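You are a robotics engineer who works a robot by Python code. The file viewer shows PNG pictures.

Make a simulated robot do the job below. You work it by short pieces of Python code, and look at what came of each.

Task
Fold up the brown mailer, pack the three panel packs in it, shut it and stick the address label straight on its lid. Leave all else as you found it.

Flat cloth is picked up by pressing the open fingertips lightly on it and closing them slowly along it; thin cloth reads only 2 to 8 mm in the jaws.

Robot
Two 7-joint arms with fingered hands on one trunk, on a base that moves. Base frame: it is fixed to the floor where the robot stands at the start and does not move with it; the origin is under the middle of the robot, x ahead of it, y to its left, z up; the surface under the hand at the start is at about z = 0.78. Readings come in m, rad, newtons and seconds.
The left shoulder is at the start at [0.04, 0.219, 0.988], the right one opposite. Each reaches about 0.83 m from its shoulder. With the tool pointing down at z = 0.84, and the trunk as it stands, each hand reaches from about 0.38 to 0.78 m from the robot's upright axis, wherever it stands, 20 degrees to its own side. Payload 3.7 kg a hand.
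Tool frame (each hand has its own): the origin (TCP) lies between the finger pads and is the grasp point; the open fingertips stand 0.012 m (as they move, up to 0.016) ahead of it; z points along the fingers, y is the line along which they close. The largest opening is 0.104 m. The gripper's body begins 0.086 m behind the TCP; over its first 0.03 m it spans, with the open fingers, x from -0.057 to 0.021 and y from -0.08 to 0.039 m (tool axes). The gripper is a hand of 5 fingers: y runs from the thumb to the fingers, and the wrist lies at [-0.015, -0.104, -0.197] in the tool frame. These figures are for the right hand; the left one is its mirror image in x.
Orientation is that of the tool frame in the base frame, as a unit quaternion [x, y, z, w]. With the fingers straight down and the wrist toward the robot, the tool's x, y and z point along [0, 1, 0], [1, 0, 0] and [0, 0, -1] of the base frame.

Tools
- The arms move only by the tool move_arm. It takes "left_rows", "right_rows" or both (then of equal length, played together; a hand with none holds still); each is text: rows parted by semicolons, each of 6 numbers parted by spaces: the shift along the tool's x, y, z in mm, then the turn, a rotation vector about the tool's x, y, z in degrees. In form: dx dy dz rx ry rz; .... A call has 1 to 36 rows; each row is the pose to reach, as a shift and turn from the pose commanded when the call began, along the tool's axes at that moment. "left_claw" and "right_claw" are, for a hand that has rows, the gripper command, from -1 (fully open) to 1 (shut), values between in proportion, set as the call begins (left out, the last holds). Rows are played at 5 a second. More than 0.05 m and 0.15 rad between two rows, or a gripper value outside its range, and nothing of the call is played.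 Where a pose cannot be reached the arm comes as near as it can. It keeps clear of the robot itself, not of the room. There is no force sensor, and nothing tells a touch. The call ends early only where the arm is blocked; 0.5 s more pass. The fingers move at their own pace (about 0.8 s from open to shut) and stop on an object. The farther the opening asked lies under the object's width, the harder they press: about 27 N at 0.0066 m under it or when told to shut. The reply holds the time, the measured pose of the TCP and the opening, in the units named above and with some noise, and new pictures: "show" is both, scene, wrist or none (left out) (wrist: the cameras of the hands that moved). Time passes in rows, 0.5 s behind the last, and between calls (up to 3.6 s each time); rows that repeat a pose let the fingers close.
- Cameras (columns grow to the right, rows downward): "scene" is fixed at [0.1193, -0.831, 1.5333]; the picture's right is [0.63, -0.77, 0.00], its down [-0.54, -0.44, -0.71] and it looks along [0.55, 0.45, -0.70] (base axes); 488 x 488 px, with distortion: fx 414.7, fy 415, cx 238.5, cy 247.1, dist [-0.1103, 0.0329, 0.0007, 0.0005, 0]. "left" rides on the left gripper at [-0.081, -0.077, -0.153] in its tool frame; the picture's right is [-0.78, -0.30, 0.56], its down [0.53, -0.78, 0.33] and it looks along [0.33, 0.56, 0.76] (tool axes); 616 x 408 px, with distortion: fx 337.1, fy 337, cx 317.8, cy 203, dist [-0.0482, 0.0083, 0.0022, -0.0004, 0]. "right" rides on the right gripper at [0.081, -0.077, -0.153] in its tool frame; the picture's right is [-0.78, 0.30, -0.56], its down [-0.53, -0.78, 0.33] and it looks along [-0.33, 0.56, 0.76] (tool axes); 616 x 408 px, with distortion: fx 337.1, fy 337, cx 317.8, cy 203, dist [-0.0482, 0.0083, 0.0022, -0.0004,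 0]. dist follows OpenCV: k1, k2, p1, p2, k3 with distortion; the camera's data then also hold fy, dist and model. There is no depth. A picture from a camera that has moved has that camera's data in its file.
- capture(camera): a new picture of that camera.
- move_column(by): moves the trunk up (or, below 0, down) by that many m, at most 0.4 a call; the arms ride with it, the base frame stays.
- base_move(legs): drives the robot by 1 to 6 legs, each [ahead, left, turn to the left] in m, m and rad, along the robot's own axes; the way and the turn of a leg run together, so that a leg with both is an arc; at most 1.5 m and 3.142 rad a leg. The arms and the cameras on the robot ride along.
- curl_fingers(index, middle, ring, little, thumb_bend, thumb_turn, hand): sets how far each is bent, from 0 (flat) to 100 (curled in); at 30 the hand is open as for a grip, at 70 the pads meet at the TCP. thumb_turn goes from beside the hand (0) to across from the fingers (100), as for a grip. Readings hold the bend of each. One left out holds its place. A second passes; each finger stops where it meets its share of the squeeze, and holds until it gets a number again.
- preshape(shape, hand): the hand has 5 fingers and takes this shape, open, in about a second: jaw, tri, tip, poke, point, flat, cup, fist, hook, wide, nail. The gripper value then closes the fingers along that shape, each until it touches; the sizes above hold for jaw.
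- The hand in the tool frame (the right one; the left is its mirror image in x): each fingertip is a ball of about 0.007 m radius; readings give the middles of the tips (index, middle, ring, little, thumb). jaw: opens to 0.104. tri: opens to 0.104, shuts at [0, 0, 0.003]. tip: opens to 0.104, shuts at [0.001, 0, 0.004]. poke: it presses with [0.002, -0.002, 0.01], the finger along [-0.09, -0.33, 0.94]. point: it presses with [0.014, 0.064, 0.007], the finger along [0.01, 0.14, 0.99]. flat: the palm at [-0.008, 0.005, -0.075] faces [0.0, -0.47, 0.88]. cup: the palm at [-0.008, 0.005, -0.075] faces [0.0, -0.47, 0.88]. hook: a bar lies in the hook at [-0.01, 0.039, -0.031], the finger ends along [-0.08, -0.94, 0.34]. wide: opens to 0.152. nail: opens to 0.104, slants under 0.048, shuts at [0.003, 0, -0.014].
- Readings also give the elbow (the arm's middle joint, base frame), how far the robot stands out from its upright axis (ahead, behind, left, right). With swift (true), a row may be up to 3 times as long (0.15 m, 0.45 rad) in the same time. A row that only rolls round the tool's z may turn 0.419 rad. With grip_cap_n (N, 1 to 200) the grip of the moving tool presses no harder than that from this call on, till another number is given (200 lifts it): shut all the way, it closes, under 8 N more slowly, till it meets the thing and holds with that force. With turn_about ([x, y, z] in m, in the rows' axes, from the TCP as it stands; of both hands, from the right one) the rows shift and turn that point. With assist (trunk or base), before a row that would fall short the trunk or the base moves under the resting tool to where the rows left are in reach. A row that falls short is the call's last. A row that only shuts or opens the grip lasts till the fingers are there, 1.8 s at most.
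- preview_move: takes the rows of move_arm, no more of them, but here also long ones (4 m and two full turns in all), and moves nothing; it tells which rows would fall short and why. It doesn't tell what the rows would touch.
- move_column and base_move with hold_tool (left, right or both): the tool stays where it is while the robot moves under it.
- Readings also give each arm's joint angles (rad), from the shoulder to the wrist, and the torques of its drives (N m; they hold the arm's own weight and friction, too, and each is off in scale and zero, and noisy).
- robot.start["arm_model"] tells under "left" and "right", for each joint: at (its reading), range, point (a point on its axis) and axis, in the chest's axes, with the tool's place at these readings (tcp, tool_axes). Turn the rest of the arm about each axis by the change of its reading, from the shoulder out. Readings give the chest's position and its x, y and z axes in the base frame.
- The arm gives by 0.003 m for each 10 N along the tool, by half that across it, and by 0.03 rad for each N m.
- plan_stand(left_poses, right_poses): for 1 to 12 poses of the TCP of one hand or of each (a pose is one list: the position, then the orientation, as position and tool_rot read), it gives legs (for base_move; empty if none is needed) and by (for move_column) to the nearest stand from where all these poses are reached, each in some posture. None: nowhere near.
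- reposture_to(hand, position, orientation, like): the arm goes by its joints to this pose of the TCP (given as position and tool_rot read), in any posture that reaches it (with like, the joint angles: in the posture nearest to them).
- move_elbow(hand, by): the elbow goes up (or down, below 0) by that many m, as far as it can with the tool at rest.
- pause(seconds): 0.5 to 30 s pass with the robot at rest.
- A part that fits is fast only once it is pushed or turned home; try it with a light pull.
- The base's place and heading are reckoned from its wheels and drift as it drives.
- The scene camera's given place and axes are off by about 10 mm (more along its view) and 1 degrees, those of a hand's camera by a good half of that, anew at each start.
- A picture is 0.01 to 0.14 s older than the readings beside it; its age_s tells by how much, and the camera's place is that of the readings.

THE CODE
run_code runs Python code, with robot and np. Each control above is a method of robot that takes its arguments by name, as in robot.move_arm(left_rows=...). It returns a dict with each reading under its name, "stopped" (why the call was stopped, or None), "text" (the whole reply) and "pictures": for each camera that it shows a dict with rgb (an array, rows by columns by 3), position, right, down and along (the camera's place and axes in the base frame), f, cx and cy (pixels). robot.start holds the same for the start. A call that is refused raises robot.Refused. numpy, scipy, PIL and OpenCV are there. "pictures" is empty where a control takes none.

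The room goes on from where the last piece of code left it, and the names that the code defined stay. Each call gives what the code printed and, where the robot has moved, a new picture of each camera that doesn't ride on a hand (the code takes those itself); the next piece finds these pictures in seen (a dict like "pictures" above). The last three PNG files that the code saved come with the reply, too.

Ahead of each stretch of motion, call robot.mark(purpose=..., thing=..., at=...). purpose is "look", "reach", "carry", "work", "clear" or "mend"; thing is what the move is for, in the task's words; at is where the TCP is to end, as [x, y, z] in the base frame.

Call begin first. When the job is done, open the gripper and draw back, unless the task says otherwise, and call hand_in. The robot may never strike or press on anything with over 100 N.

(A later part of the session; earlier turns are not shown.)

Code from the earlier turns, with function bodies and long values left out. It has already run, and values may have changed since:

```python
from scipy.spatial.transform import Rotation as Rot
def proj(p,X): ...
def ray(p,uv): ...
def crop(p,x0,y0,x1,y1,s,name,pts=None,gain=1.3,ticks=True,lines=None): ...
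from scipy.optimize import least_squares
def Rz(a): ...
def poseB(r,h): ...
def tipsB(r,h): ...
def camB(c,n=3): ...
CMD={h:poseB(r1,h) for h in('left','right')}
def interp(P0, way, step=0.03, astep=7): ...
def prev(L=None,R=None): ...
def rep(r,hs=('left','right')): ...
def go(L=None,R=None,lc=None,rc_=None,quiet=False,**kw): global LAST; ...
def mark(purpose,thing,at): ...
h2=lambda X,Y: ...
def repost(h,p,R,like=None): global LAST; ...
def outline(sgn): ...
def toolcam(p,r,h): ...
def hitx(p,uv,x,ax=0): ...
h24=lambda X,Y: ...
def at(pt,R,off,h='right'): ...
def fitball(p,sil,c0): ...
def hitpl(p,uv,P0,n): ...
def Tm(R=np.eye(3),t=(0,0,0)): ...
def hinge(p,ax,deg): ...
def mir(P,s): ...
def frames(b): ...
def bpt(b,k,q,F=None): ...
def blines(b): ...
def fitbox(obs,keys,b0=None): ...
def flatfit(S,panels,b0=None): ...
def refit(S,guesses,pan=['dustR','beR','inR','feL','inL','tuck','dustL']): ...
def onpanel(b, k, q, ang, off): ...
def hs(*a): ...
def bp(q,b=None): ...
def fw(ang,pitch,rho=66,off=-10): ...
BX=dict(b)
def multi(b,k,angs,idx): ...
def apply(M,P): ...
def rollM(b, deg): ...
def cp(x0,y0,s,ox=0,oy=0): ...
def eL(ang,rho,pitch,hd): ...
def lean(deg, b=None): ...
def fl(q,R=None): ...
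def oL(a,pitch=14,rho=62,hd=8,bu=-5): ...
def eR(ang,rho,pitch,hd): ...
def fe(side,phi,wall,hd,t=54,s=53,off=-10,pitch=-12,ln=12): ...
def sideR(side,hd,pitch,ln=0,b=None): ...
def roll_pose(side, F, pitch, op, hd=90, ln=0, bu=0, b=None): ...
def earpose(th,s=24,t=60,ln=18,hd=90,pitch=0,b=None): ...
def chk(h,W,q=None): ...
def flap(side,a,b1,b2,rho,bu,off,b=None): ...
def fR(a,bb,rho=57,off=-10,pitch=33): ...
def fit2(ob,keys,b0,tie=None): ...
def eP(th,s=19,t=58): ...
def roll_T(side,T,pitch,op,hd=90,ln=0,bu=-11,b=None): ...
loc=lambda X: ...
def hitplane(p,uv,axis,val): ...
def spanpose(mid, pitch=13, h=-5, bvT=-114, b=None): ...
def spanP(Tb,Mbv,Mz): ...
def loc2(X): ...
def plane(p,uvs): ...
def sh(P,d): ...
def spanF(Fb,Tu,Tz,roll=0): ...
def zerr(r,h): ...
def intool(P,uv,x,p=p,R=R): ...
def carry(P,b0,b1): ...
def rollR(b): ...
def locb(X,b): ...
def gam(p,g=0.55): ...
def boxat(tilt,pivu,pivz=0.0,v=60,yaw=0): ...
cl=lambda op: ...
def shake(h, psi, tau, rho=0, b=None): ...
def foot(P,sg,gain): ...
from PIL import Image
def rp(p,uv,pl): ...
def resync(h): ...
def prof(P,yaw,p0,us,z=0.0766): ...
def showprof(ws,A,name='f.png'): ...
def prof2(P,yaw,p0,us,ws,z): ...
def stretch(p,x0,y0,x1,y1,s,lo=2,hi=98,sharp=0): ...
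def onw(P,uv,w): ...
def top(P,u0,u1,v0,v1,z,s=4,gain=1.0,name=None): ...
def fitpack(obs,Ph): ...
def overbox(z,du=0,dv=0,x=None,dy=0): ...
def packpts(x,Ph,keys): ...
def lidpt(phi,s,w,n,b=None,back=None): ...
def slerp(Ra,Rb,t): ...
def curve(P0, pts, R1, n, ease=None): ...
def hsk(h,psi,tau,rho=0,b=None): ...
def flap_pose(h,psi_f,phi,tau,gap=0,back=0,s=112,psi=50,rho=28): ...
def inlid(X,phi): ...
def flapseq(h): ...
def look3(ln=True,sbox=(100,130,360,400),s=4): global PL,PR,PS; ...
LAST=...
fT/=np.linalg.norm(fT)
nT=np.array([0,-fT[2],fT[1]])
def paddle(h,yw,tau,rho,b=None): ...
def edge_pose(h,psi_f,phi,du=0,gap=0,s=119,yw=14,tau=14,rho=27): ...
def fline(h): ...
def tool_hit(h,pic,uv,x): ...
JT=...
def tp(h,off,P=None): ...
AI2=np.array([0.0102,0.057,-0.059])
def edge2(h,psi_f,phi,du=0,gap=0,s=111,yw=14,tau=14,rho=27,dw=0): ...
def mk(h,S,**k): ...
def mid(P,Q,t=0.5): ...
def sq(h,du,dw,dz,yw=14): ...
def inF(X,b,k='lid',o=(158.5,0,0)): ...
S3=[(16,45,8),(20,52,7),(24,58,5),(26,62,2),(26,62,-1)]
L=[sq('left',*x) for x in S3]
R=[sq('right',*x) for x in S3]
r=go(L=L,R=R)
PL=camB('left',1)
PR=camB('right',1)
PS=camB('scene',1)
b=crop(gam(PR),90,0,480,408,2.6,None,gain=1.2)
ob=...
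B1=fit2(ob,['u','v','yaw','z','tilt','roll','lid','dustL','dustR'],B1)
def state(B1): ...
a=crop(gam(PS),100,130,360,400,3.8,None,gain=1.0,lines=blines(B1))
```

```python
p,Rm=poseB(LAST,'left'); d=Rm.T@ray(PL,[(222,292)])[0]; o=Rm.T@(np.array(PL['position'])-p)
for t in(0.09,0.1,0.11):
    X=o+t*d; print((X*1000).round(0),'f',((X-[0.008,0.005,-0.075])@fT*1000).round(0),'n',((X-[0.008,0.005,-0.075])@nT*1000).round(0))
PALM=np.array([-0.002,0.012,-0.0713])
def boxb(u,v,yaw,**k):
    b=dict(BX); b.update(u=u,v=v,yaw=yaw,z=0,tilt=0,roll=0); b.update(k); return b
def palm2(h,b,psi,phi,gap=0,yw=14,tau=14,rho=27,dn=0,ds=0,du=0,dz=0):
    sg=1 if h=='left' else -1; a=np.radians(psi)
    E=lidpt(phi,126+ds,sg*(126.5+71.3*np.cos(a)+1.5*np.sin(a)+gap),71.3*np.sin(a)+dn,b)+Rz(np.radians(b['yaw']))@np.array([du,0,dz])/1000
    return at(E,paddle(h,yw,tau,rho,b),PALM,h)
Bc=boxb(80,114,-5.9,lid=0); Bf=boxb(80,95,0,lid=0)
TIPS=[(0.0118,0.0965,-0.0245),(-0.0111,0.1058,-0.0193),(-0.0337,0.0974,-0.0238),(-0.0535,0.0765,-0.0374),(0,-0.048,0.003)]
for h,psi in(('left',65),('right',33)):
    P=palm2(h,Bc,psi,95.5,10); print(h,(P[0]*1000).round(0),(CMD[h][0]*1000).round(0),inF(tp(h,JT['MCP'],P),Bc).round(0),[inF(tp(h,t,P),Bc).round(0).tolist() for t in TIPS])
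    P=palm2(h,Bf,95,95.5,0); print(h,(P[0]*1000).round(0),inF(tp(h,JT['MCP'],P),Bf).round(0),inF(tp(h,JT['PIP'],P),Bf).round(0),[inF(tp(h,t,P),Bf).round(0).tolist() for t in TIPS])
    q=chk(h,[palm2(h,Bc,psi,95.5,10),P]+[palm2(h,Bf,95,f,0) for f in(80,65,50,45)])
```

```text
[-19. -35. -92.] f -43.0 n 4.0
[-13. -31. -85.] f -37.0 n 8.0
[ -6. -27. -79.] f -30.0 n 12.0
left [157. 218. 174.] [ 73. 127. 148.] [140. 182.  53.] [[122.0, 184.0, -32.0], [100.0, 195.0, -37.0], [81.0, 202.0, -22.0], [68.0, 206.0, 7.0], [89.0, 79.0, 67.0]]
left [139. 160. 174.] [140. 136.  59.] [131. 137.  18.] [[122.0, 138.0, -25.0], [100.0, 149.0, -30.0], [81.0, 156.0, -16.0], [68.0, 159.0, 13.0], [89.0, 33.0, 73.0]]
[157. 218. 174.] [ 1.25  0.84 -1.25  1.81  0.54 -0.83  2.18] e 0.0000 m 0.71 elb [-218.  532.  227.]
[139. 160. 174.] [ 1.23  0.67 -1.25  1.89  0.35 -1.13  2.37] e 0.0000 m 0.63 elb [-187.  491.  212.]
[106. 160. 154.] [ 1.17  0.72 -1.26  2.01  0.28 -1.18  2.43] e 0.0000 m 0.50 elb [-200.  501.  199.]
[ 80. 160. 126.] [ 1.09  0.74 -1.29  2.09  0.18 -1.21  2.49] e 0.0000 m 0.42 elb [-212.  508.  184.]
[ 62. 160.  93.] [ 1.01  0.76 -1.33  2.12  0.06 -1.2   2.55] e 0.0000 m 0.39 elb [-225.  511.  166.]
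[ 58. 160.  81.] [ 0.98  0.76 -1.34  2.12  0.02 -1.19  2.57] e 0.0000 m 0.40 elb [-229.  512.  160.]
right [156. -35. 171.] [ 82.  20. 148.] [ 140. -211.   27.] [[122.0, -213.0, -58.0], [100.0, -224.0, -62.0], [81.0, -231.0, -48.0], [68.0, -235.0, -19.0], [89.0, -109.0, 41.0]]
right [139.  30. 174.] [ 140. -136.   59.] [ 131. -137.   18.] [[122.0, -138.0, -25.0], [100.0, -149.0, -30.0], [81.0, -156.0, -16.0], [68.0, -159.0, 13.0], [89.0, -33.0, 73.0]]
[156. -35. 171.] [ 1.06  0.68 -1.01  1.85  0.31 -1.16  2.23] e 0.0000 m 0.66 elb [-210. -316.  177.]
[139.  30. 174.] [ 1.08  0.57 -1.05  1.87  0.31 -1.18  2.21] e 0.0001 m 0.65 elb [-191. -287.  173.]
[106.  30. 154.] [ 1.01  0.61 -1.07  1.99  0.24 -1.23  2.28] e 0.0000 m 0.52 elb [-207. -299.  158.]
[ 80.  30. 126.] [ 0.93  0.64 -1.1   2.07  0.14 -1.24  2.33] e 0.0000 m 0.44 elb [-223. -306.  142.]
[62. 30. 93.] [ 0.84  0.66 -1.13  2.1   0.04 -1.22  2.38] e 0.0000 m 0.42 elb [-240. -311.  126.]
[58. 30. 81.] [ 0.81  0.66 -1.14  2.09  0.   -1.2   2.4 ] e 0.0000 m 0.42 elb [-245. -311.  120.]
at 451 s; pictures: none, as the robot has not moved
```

```python
def fromF(q,b,k='lid',o=(158.5,0,0)):
    F=frames(b)[k]; return F[:3,:3]@((np.array(q,float)+o)/1000)+F[:3,3]
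def rs(R0_,R1_,t): return Rot.from_rotvec(Rot.from_matrix(R1_@R0_.T).as_rotvec()*t).as_matrix()@R0_
RL=paddle('left',14,14,27,Bc); RR=paddle('right',14,14,27,Bc)
L=[at(fromF(q,B1),rs(CMD['left'][1],RL,t),JT['TIP'],'left') for q,t in zip([(90,117,60),(93,141,59),(99,165,53),(110,190,44)],(.25,.5,.75,1))]
q0=inF(tp('right',AI2,CMD['right']),B1); print(q0)
R=[at(fromF(q0+np.array(q),B1),rs(CMD['right'][1],RR,t),AI2,'right') for q,t in zip([(0,-9,-5),(1,-20,-13),(4,-33,-24),(14,-50,-32)],(.25,.5,.75,1))]
prev(L,R)
mark('mend','dust flaps of the mailer',L[-1][0])
r=go(L=L,R=R)
look3(ln=False)
```

```text
[ 104.334 -160.628   59.14 ]
every row is in reach
left fingertips at the last pose, as now bent (base frame): [[0.629, -0.215, 0.977], [0.635, -0.2, 0.954], [0.622, -0.194, 0.937], [0.593, -0.185, 0.926], [0.506, -0.292, 0.953]]
right fingertips at the last pose, as now bent (base frame): [[0.601, -0.62, 0.965], [0.6, -0.633, 0.942], [0.583, -0.635, 0.925], [0.553, -0.631, 0.915], [0.526, -0.495, 0.941]]
left p [ 81.4 231.4 168.4] err [-0.5 -0.3 -1.5] [0.2 0.1 0. ] open 0.132 q [ 1.18  1.03 -1.23  2.12  0.47 -0.92  2.3 ] elb [-265.  569.  231.]
   tips [[154.0, 296.6, 191.5], [158.0, 307.7, 168.1], [142.7, 316.4, 151.0], [113.8, 321.4, 140.3], [42.1, 203.8, 167.2]] tq [11.3  3.8  4.4  1.5 -1.   0.3 -0.2]
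right p [122.4 -28.7 157.8] err [-0.5  1.7  0.1] [-0.1 -0.4 -0.2] open 0.1344 q [ 1.    0.71 -1.03  1.99  0.24 -1.23  2.3 ] elb [-221. -328.  165.]
   tips [[179.5, -110.3, 181.4], [181.5, -119.3, 157.9], [164.9, -124.1, 140.6], [134.8, -124.7, 130.3], [89.7, 6.9, 156.3]] tq [13.5  2.   5.8  2.3 -1.   0.5 -0.1]
at 455 s; pictures: scene, l.png, s.png
```

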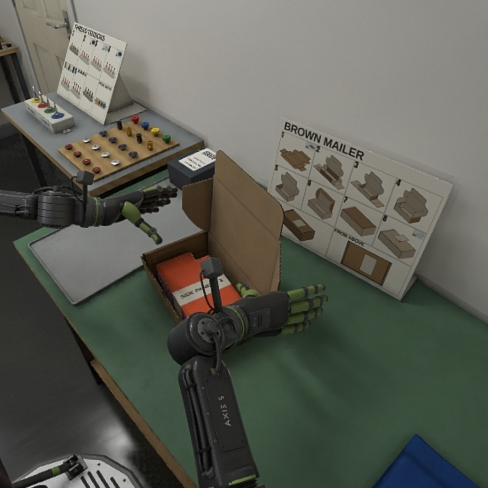

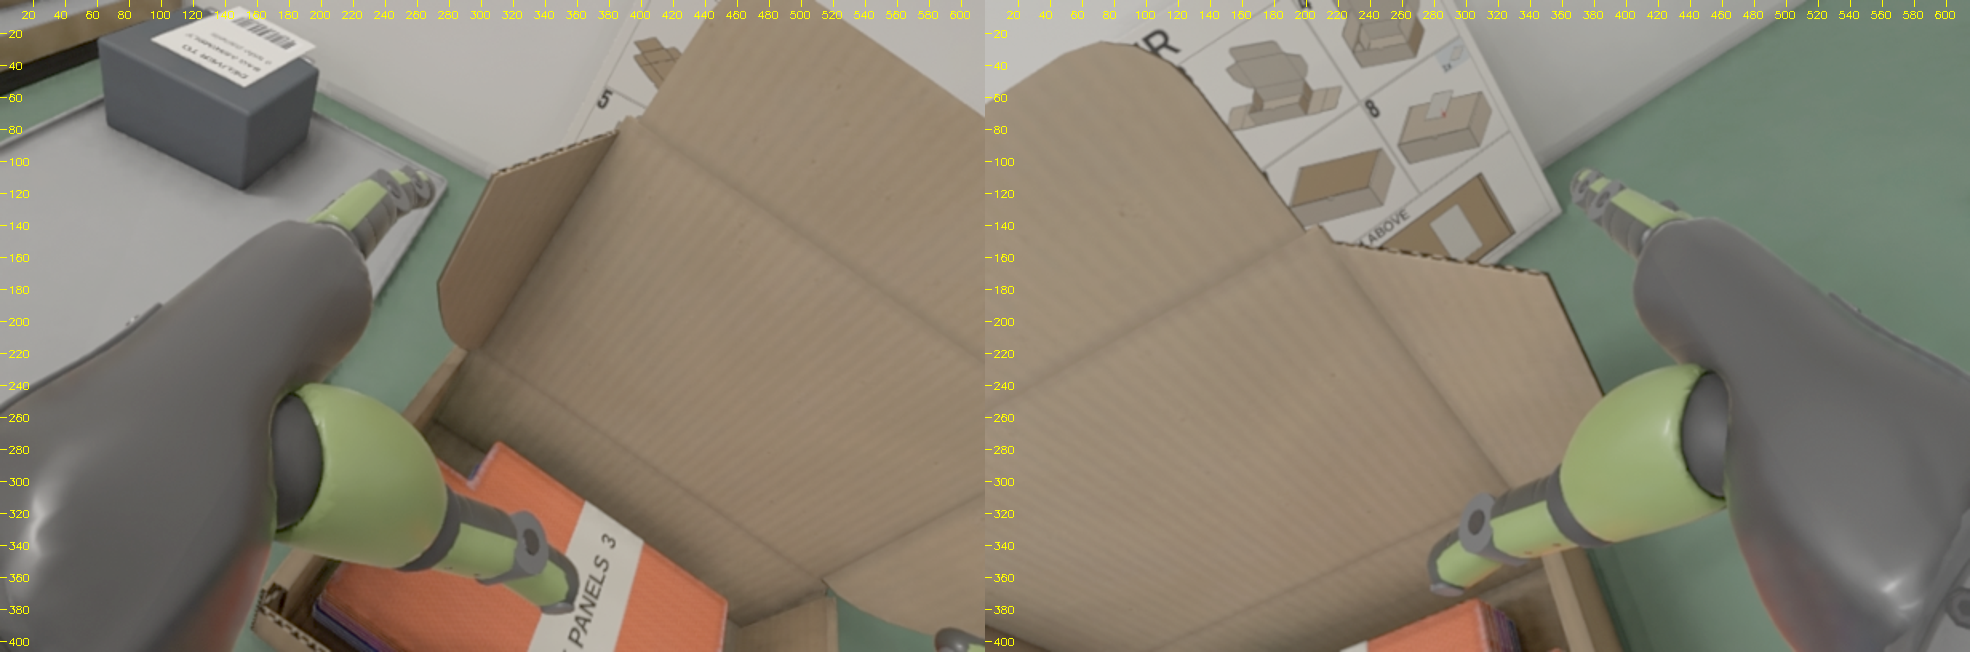

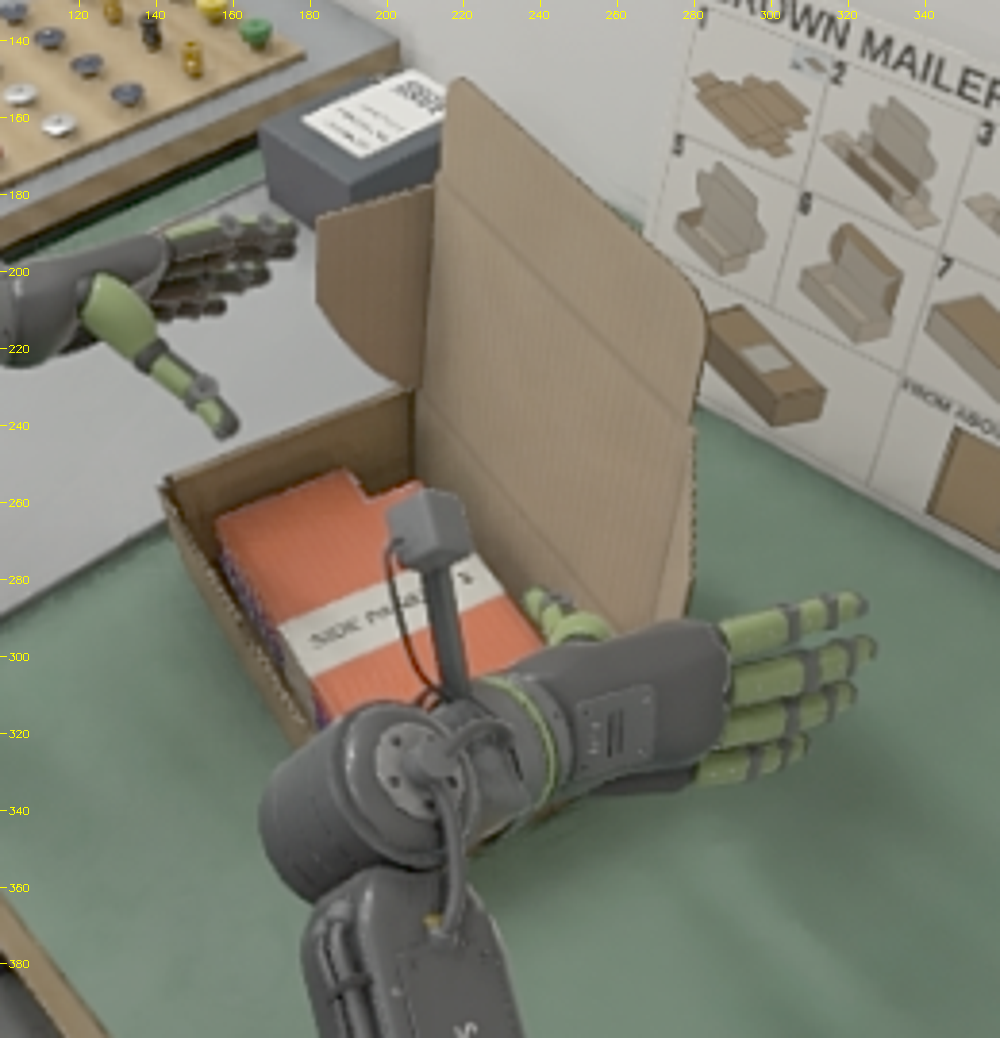

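```python
k=3.846
ob=[(PS,'dustL',(286,196),cp(100,130,k,0,0)(317,216)),(PS,'dustL',(310,126.5),cp(100,130,k,0,0)(437,183)),(PS,'lid',(317,-126.5),cp(100,130,k,0,0)(697,430)),
(PS,'front',(-158.5,134),cp(100,130,k,0,0)(158,488)),(PS,'back',(158.5,134),cp(100,130,k,0,0)(412,388))]
def wl(x,y): return (x/1.6,y/1.6)
def wr(x,y): return ((x-985)/1.6,y/1.6)
def sc(x,y): return (100+x/3.846,130+y/3.846)
print(ob[0][3],sc(317,216))
ob+=[(PL,'dustL',(286,196),wl(492,177)),(PL,'dustL',(310,126.5),wl(618,131)),(PL,'lid',(317,126.5),wl(627,116)),(PL,'dustR',(161,-126.5),wl(822,579)),(PL,'dustL',(161,126.5),wl(470,347)),(PL,'front',(-158.5,134),wl(257,605)),
(PR,'dustR',(286,-196),wr(1547,275)),(PR,'dustR',(310,-126.5),wr(1333,242)),(PR,'lid',(317,-126.5),wr(1319,226))]
B1=fit2(ob,['u','v','yaw','lid','dustL','dustR'],boxb(80,114,-6,lid=0,dustL=60,dustR=30))
B2=fit2(ob,['u','v','yaw','z','tilt','roll','lid','dustL','dustR'],B1)
state(B1)
```

```text
(181.92329693187727, 185.6622464898596) (182.42329693187727, 186.1622464898596)
{'u': 88.4, 'v': 128.7, 'yaw': -11.6, 'lid': -0.7, 'dustL': 63.9, 'dustR': 32.3} res [-1.9, 0.5, -1.3, 0.7, -2.2, 0.6, -0.9, -0.2, 0.7, -0.3, 1.9, -4.4, 4.7, -0.8, 4.7, -0.0, 3.0, 0.3, 9.7, -0.7, 6.9, 2.6, -0.7, -0.2, -4.6, 1.6, -4.0, 0.8]
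{'u': 88.6, 'v': 131.1, 'yaw': -11.6, 'z': -3.2, 'tilt': 0.5, 'roll': 0.2, 'lid': -1.7, 'dustL': 64.5, 'dustR': 30.4} res [-0.5, 0.6, 0.2, 1.2, -0.9, 1.2, -0.9, -0.2, 0.5, 0.2, 1.6, -4.5, 1.3, 0.9, 1.2, 1.9, -2.4, -0.0, 6.7, -0.2, 4.2, 0.8, -2.2, -0.4, -1.7, 5.3, -0.6, 4.8]
left MCP [123.5 167.7 153.2]
left PIP [115.3 172.9 112.5]
left TIP [106.  177.8  69.1]
[[107.0, 178.0, 69.0], [84.0, 189.0, 65.0], [65.0, 195.0, 80.0], [51.0, 194.0, 108.0], [73.0, 64.0, 157.0]]
 edge [101.5 157.8  63.7] tips in flap [[107.0, 85.0, -15.0], [84.0, 86.0, -28.0], [65.0, 102.0, -26.0], [51.0, 127.0, -13.0]]
right MCP [ 124.2 -219.3   47. ]
right PIP [ 116.4 -216.7    5.9]
right TIP [ 107.5 -213.2  -37.7]
[[109.0, -216.0, -38.0], [86.0, -224.0, -44.0], [67.0, -232.0, -31.0], [53.0, -239.0, -3.0], [72.0, -119.0, 70.0]]
 edge [ 101.5 -186.5   37.9] tips in flap [[109.0, -55.0, -80.0], [86.0, -59.0, -89.0], [67.0, -73.0, -82.0], [53.0, -94.0, -62.0]]
at 455 s; pictures: none, as the robot has not moved
```

```python
Bc=boxb(88.5,130,-11.6,lid=-1)
ph=96
PLa=palm2('left',Bc,64,ph,9); PRa=palm2('right',Bc,31,ph,9)
L=interp(CMD['left'],[PLa+(4,)]); R=interp(CMD['right'],[PRa+(4,)])
seq=[(64,31,1,0),(77,37,0,0.1),(89,44,-0.5,0.2),(95,54,-1,0.35),(96,65,-1,0.5),(96,76,-1.5,0.65),(96,87,-1.5,0.8),(96,96,-1.5,1)]
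for a_,b_,g,t in seq:
    b=boxb(88.5-2*t,130-4*t,-11.6+4*t,lid=-1)
    L.append(palm2('left',b,a_,ph,g)); R.append(palm2('right',b,b_,ph,g))
for P in L[:5]: print([inF(tp('left',t,P),Bc).round(0).tolist() for t in (TIPS[0],JT['MCP'],PALM,TIPS[4])])
for P in R[:5]: print([inF(tp('right',t,P),Bc).round(0).tolist() for t in (TIPS[0],JT['MCP'],PALM,TIPS[4])])
prev(L,R)
Bf=b
for h in('left','right'): chk(h,[palm2(h,Bf,96,f,0,tau=t) for f,t in((96,14),(80,17),(65,21),(50,26),(45,27))])
```

```text
[[111.0, 179.0, 44.0], [128.0, 171.0, 129.0], [112.0, 156.0, 139.0], [77.0, 67.0, 134.0]]
[[115.0, 181.0, 19.0], [132.0, 175.0, 104.0], [116.0, 160.0, 114.0], [81.0, 71.0, 112.0]]
[[119.0, 182.0, -6.0], [136.0, 179.0, 79.0], [120.0, 164.0, 90.0], [85.0, 75.0, 89.0]]
[[123.0, 184.0, -31.0], [140.0, 182.0, 54.0], [124.0, 168.0, 65.0], [88.0, 80.0, 67.0]]
[[123.0, 176.0, -31.0], [140.0, 174.0, 54.0], [124.0, 160.0, 65.0], [88.0, 72.0, 67.0]]
[[111.0, -215.0, -44.0], [128.0, -220.0, 41.0], [112.0, -206.0, 53.0], [76.0, -119.0, 62.0]]
[[115.0, -215.0, -49.0], [132.0, -217.0, 36.0], [116.0, -203.0, 48.0], [80.0, -115.0, 55.0]]
[[119.0, -214.0, -54.0], [136.0, -214.0, 31.0], [120.0, -200.0, 43.0], [84.0, -112.0, 47.0]]
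[[123.0, -213.0, -59.0], [140.0, -212.0, 26.0], [124.0, -197.0, 38.0], [88.0, -109.0, 40.0]]
[[123.0, -205.0, -59.0], [140.0, -204.0, 26.0], [124.0, -189.0, 38.0], [88.0, -101.0, 40.0]]
every row is in reach
left fingertips at the last pose, as now bent (base frame): [[0.696, -0.278, 0.982], [0.702, -0.268, 0.959], [0.689, -0.258, 0.942], [0.66, -0.248, 0.931], [0.571, -0.352, 0.958]]
right fingertips at the last pose, as now bent (base frame): [[0.624, -0.541, 0.982], [0.624, -0.551, 0.959], [0.607, -0.552, 0.942], [0.577, -0.547, 0.932], [0.555, -0.411, 0.958]]
[155. 182. 175.] [ 1.26  0.76 -1.25  1.8   0.52 -0.88  2.19] e 0.0000 m 0.71 elb [-200.  513.  222.]
[119. 186. 153.] [ 1.21  0.83 -1.25  1.93  0.51 -0.93  2.25] e 0.0000 m 0.58 elb [-217.  529.  215.]
[ 91. 189. 125.] [ 1.16  0.87 -1.27  2.01  0.51 -0.95  2.29] e 0.0000 m 0.51 elb [-230.  539.  209.]
[ 70. 191.  91.] [ 1.11  0.89 -1.29  2.03  0.53 -0.96  2.31] e 0.0000 m 0.48 elb [-239.  544.  201.]
[ 66. 191.  79.] [ 1.09  0.9  -1.29  2.04  0.52 -0.95  2.32] e 0.0002 m 0.48 elb [-242.  545.  197.]
[138.  54. 175.] [ 1.1   0.44 -1.08  1.85  0.17 -1.39  2.32] e 0.0000 m 0.62 elb [-173. -248.  166.]
[102.  60. 153.] [ 1.04  0.45 -1.09  1.96  0.16 -1.47  2.37] e 0.0000 m 0.53 elb [-182. -252.  152.]
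[ 74.  64. 125.] [ 0.98  0.46 -1.11  2.03  0.17 -1.52  2.41] e 0.0000 m 0.49 elb [-192. -255.  136.]
[54. 68. 91.] [ 0.91  0.47 -1.12  2.05  0.18 -1.52  2.46] e 0.0000 m 0.46 elb [-204. -256.  121.]
[49. 68. 79.] [ 0.89  0.47 -1.13  2.05  0.17 -1.51  2.47] e 0.0002 m 0.46 elb [-208. -257.  116.]
at 455 s; pictures: scene
```

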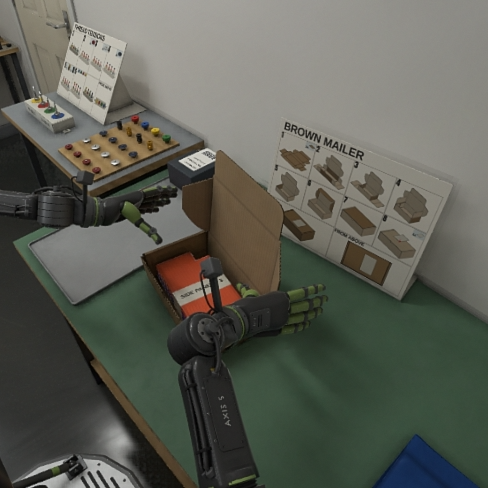

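```python
mark('work','dust flaps of the mailer',R[-1][0])
r=robot.move_elbow(hand='right',by=0.035); LAST=r; rep(r,['right'])
r=go(L=L,R=R)
for h in('left','right'): print(r[h+'_bend'], r[h+'_fingertips'][0])
look3(ln=False)
```

```text
right p [122.5 -28.9 157.7] err [-0.4  1.6 -0. ] [-0.1 -0.4 -0.2] open 0.1344 q [ 1.13  0.76 -1.2   1.99  0.26 -1.2   2.42] elb [-218. -337.  199.]
   tips [[179.6, -110.4, 181.3], [181.7, -119.4, 157.8], [165.0, -124.3, 140.5], [134.9, -124.8, 130.2], [89.9, 6.7, 156.2]] tq [13.6  1.4  6.5  1.5 -0.9  0.4 -0.1]
left p [154.2 180.8 173.6] err [-0.5  0.8 -1.2] [-0.2  0.3 -0.2] open 0.1363 q [ 1.25  0.77 -1.24  1.81  0.53 -0.87  2.18] elb [-202.  512.  225.]
   tips [[230.0, 249.0, 198.3], [233.3, 254.5, 172.5], [219.5, 264.8, 157.6], [189.4, 269.5, 144.8], [113.9, 154.5, 172.7]] tq [14.8  1.3  4.8  2.6 -0.8  0.8 -0.3]
right p [139.1  56.1 174.3] err [ 1.   0.1 -0.5] [ 0.3 -0.1 -0.2] open 0.143 q [ 1.22  0.47 -1.24  1.84  0.23 -1.38  2.45] elb [-165. -259.  199.]
   tips [[193.7, -37.6, 201.8], [196.2, -36.9, 174.9], [178.7, -40.3, 156.2], [148.6, -40.0, 146.0], [107.4, 92.6, 173.3]] tq [15.  -0.6  6.   2.3 -1.   0.7 -0.1]
[0.0, 0.0, 0.0, 1.0, 22.0, 100.0] [-0.0127, 0.0998, -0.0297]
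[0.0, 0.0, 0.0, 0.0, 21.0, 100.0] [0.0122, 0.1053, -0.0355]
at 459 s; pictures: scene, l.png, s.png
```

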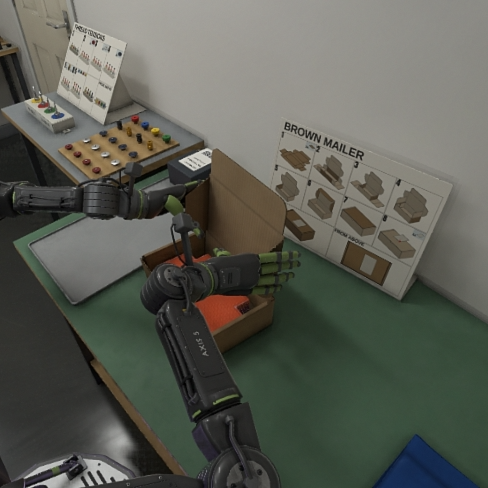

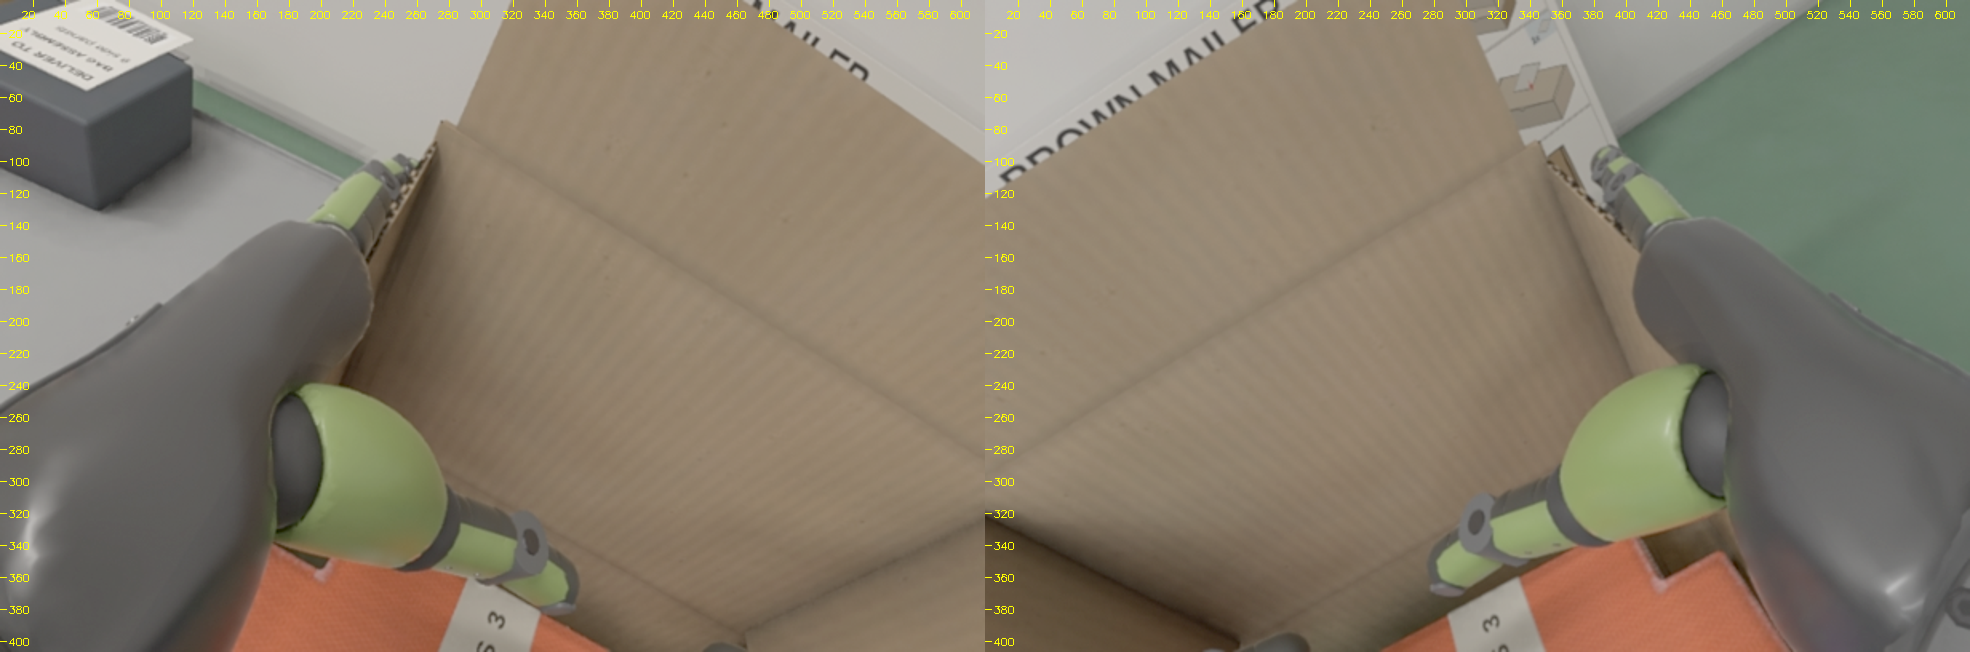

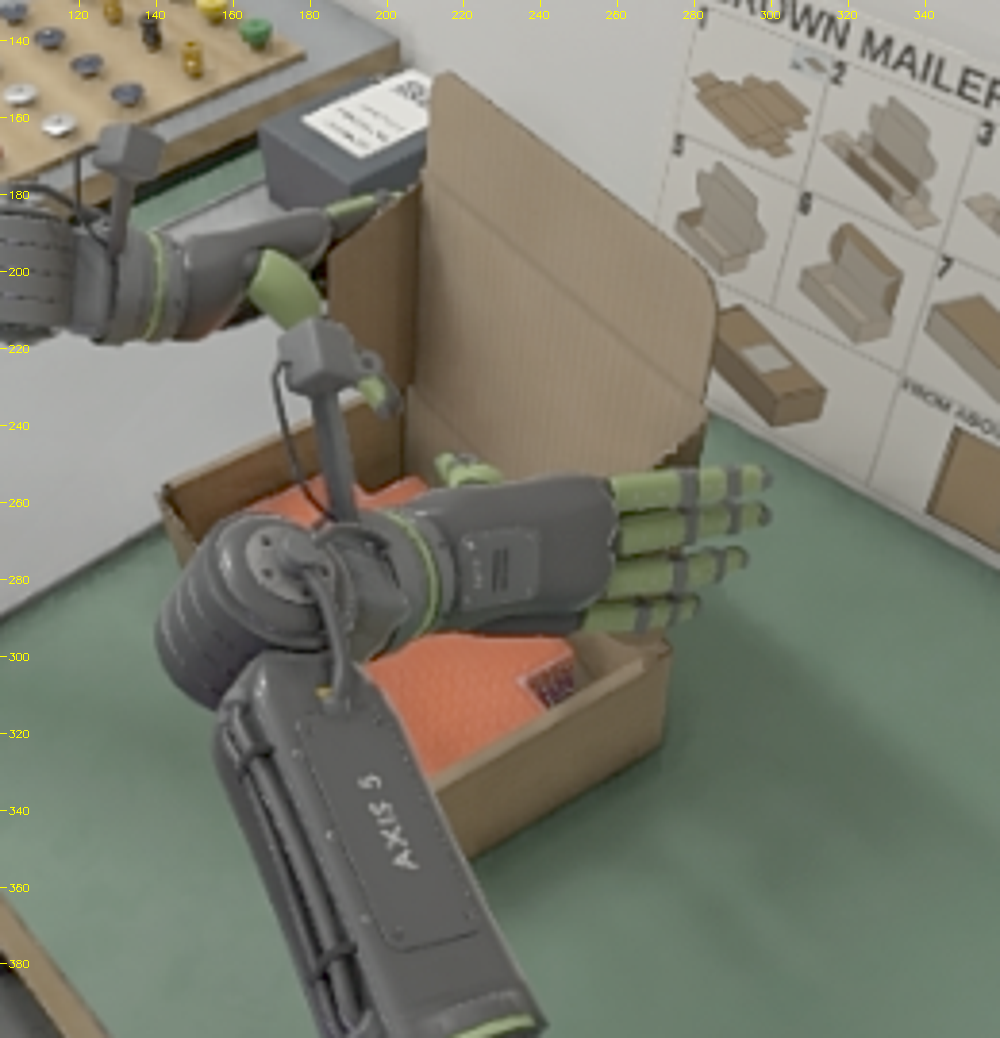

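```python
a=crop(gam(PS),170,165,230,255,11,None,gain=1.2); b=crop(gam(PS),235,230,305,330,9.9,None,gain=1.2)
Image.fromarray(hs(a,b)).save('s.png')
a=crop(gam(PL),180,60,320,260,5,None,gain=1.3); b=crop(gam(PR),320,60,460,260,5,None,gain=1.3)
Image.fromarray(hs(a,b)).save('l.png')
```

```text
at 459 s; pictures: s.png, l.png
```

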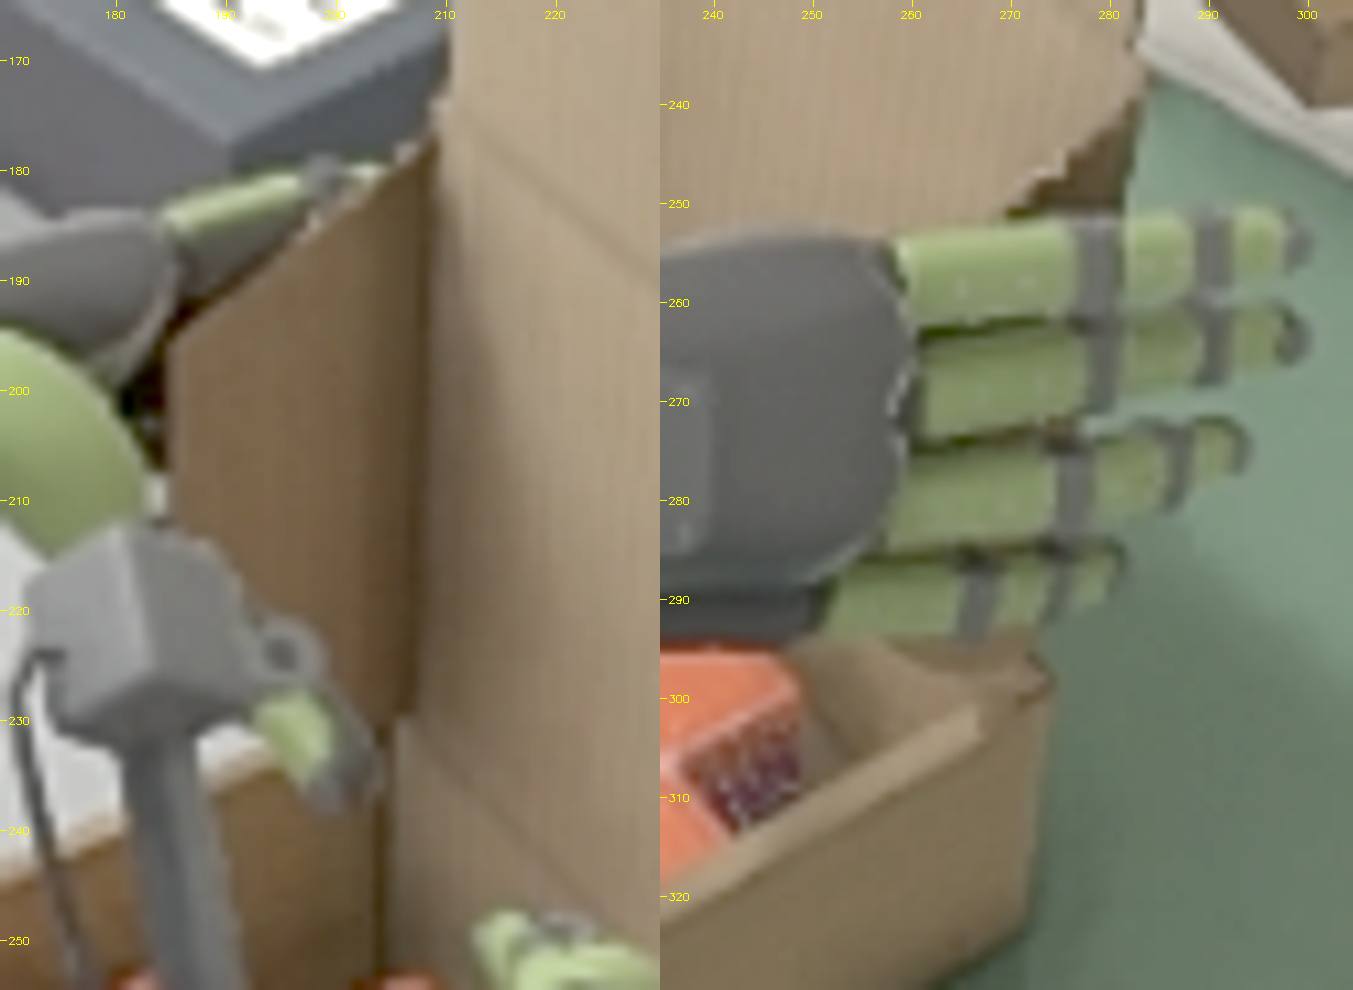

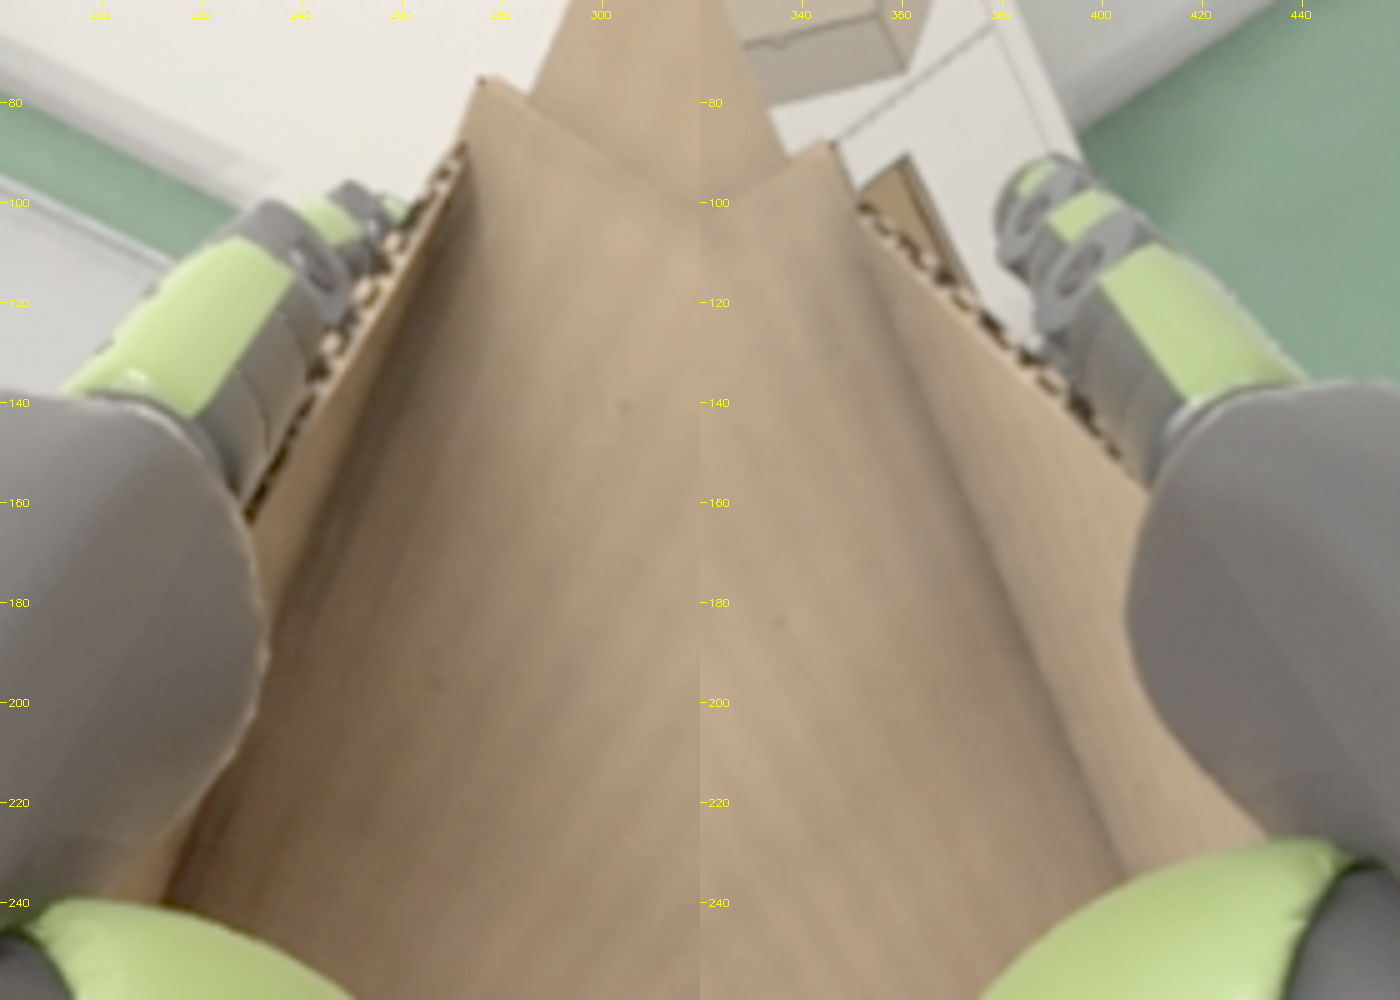

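```python
def fit3(ob,ls,keys,b0):
    b=dict(b0)
    def f_(x):
        for k,v in zip(keys,x): b[k]=v
        F=frames(b); o=[proj(p,bpt(b,k,q,F))[0]-uv for p,k,q,uv in ob]
        for p,k,q1,q2,uv in ls:
            a_,b_=proj(p,bpt(b,k,[q1,q2],F)); t=(b_-a_)/np.linalg.norm(b_-a_); d=np.array(uv)-a_; o.append([t[0]*d[1]-t[1]*d[0]])
        return np.concatenate(o)
    s=least_squares(f_,[b[k] for k in keys],loss='soft_l1'); f_(s.x)
    print({k:round(float(b[k]),1) for k in keys},'res',np.round(s.fun,1).tolist()); return b
ob=[(PS,'dustL',(286,196),(185,195.5)),(PS,'dustL',(310,126.5),(209.5,177)),(PS,'lid',(317,126.5),(209.5,173.5)),(PS,'lid',(317,-126.5),(283.5,236)),
(PS,'front',(-158.5,134),sc(158,497)),(PS,'back',(158.5,-134),(274,296.5)),(PS,'base',(80.5,-139),(272,322)),
(PL,'dustL',(310,126.5),(273.5,90)),(PL,'lid',(317,126.5),(277,75.5)),(PL,'dustR',(161,-126.5),wl(746,633)),
(PR,'dustR',(310,-126.5),(350,102)),(PR,'lid',(317,-126.5),(346,88.5))]
ls=[(PL,'dustL',(286,196),(310,126.5),(230,167)),(PR,'dustR',(286,-196),(310,-126.5),(409,158)),(PS,'dustR',(286,-196),(310,-126.5),(269.5,251))]
B1=fit3(ob,ls,['u','v','yaw','z','tilt','lid','dustL','dustR'],boxb(86,126,-8,lid=0,dustL=90,dustR=80))
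state(B1)
for h in('left','right'):
    k='dustL' if h=='left' else 'dustR'; sg=1 if h=='left' else -1
    X=bpt(B1,k,(286,sg*197.5,-1.5))[0]; p,Rm=poseB(LAST,h); Xt=Rm.T@(X-p); print(h,'corner in tool',(Xt*1000).round(1),'n',((Xt-[0,0.005,-0.075])@nT*1000).round(1))
```

```text
{'u': 99.6, 'v': 128.2, 'yaw': -7.2, 'z': -4.1, 'tilt': -1.6, 'lid': -1.1, 'dustL': 96.6, 'dustR': 83.7} res [-2.1, 0.9, -1.3, -0.1, -1.3, 0.6, -1.5, 0.4, -0.5, 0.7, -0.0, 1.3, -0.5, 1.1, 3.6, -1.5, 5.1, 1.4, 2.8, -1.0, -0.9, 0.6, -1.5, 3.4, -0.1, -0.1, 0.7]
left MCP [140.5 130.   66.3]
left PIP [131.4 130.7  25.4]
left TIP [121.  130.8 -18. ]
[[124.0, 136.0, -18.0], [99.0, 142.0, -23.0], [83.0, 150.0, -9.0], [67.0, 151.0, 20.0], [90.0, 28.0, 83.0]]
 edge [101.5 118.3  70.5] tips in flap [[124.0, -19.0, -7.0], [99.0, -24.0, -13.0], [83.0, -12.0, -23.0], [67.0, 17.0, -27.0]]
right MCP [ 140.9 -137.4   67.5]
right PIP [ 132.  -139.    26.6]
right TIP [ 121.9 -139.9  -16.9]
[[128.0, -153.0, -17.0], [101.0, -152.0, -22.0], [81.0, -157.0, -7.0], [68.0, -161.0, 22.0], [90.0, -34.0, 82.0]]
 edge [ 101.5 -134.3   70.6] tips in flap [[128.0, 14.0, -28.0], [101.0, 19.0, -28.0], [81.0, 3.0, -31.0], [68.0, -26.0, -32.0]]
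left corner in tool [ -0.3  20.5 -70.6] n -3.5
right corner in tool [ -3.   26.9 -75.6] n -10.8
at 459 s; pictures: none, as the robot has not moved
```

```python
Bd=boxb(99,128,-7.4,lid=-1)
ph0=96
C0={h:CMD[h] for h in('left','right')}
COR={}
for h in C0:
    sg=1 if h=='left' else -1
    X=lidpt(ph0,127,sg*124,70.5,Bd); COR[h]=C0[h][1].T@(X-C0[h][0])*[-1 if h=='left' else 1,1,1]; print(h,(COR[h]*1000).round(1))
def drag(h,phi,dw,du,tau):
    sg=1 if h=='left' else -1
    X=lidpt(phi,127,sg*(124-dw),70.5,Bd)+Rz(np.radians(Bd['yaw']))@np.array([du,0,0])/1000
    return at(X,paddle(h,14,tau,27,Bf),COR[h],h)
SA=[(96,.6,0,14),(94,1,-2,14),(88,1,-6,15),(82,1,-9,16),(76,1,-10,17.5),(70,1,-10,19)]
SB=[(64,1,-10,20.5),(58,1,-10,22),(52,1,-10,23),(47,1,-10,24)]
def dd(S): return [drag('left',f,4*w,du,t) for f,w,du,t in S],[drag('right',f,8*w,du,t) for f,w,du,t in S]
L,R=dd(SA); L2,R2=dd(SB); prev(L+L2,R+R2)
for h,P in(('left',L2[-1]),('right',R2[-1])): print([locb(tp(h,t,P),boxb(89,129,-7.4)).round(0).tolist() for t in TIPS+[JT['MCP'],(-0.045,0.01,-0.072)]])
mark('work','lid of the mailer',R2[-1][0])
r=go(L=L,R=R)
for h in('left','right'): print(r[h+'_bend'], r[h+'_fingertips'][0])
look3(ln=False)
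```

```text
left [ -0.7  27.  -71.1]
right [  2.5  22.9 -65.5]
every row is in reach
left fingertips at the last pose, as now bent (base frame): [[0.606, -0.255, 0.881], [0.605, -0.247, 0.856], [0.59, -0.236, 0.842], [0.56, -0.227, 0.835], [0.476, -0.331, 0.877]]
right fingertips at the last pose, as now bent (base frame): [[0.534, -0.517, 0.883], [0.533, -0.515, 0.855], [0.512, -0.515, 0.841], [0.481, -0.51, 0.835], [0.464, -0.377, 0.876]]
[[30.0, 126.0, 94.0], [29.0, 137.0, 71.0], [10.0, 143.0, 56.0], [-21.0, 146.0, 51.0], [-74.0, 22.0, 92.0], [-47.0, 126.0, 134.0], [-84.0, 126.0, 88.0]]
[[29.0, -130.0, 94.0], [28.0, -140.0, 71.0], [9.0, -146.0, 56.0], [-23.0, -149.0, 51.0], [-74.0, -24.0, 92.0], [-48.0, -129.0, 134.0], [-85.0, -129.0, 88.0]]
left p [ 89.4 186.2 137.5] err [0.6 2.3 1.1] [ 0.  -0.3  0.4] open 0.1325 q [ 1.17  0.88 -1.26  2.04  0.48 -0.98  2.31] elb [-235.  540.  213.]
   tips [[164.4, 251.9, 150.5], [167.4, 260.7, 130.0], [151.2, 271.3, 116.0], [121.4, 275.0, 105.6], [49.5, 159.4, 139.8]] tq [12.  -0.   3.5  3.4 -0.1  0.8 -0.3]
right p [ 73.4  73.1 137.4] err [-0.5 -0.1  1.1] [-0.2 -0.4 -0.6] open 0.132 q [ 1.13  0.46 -1.26  2.03  0.19 -1.55  2.55] elb [-172. -258.  173.]
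   tips [[127.7, -8.5, 151.3], [129.7, -20.2, 131.4], [110.8, -23.1, 114.0], [79.9, -22.3, 106.1], [42.1, 109.9, 139.7]] tq [13.  -2.   4.7  2.1 -0.5  0.9 -0.2]
[0.0, 0.0, 0.0, 1.0, 22.0, 100.0] [-0.0088, 0.097, -0.025]
[0.0, 0.0, 0.0, 0.0, 21.0, 100.0] [0.0097, 0.0954, -0.0247]
at 461 s; pictures: scene, l.png, s.png
```

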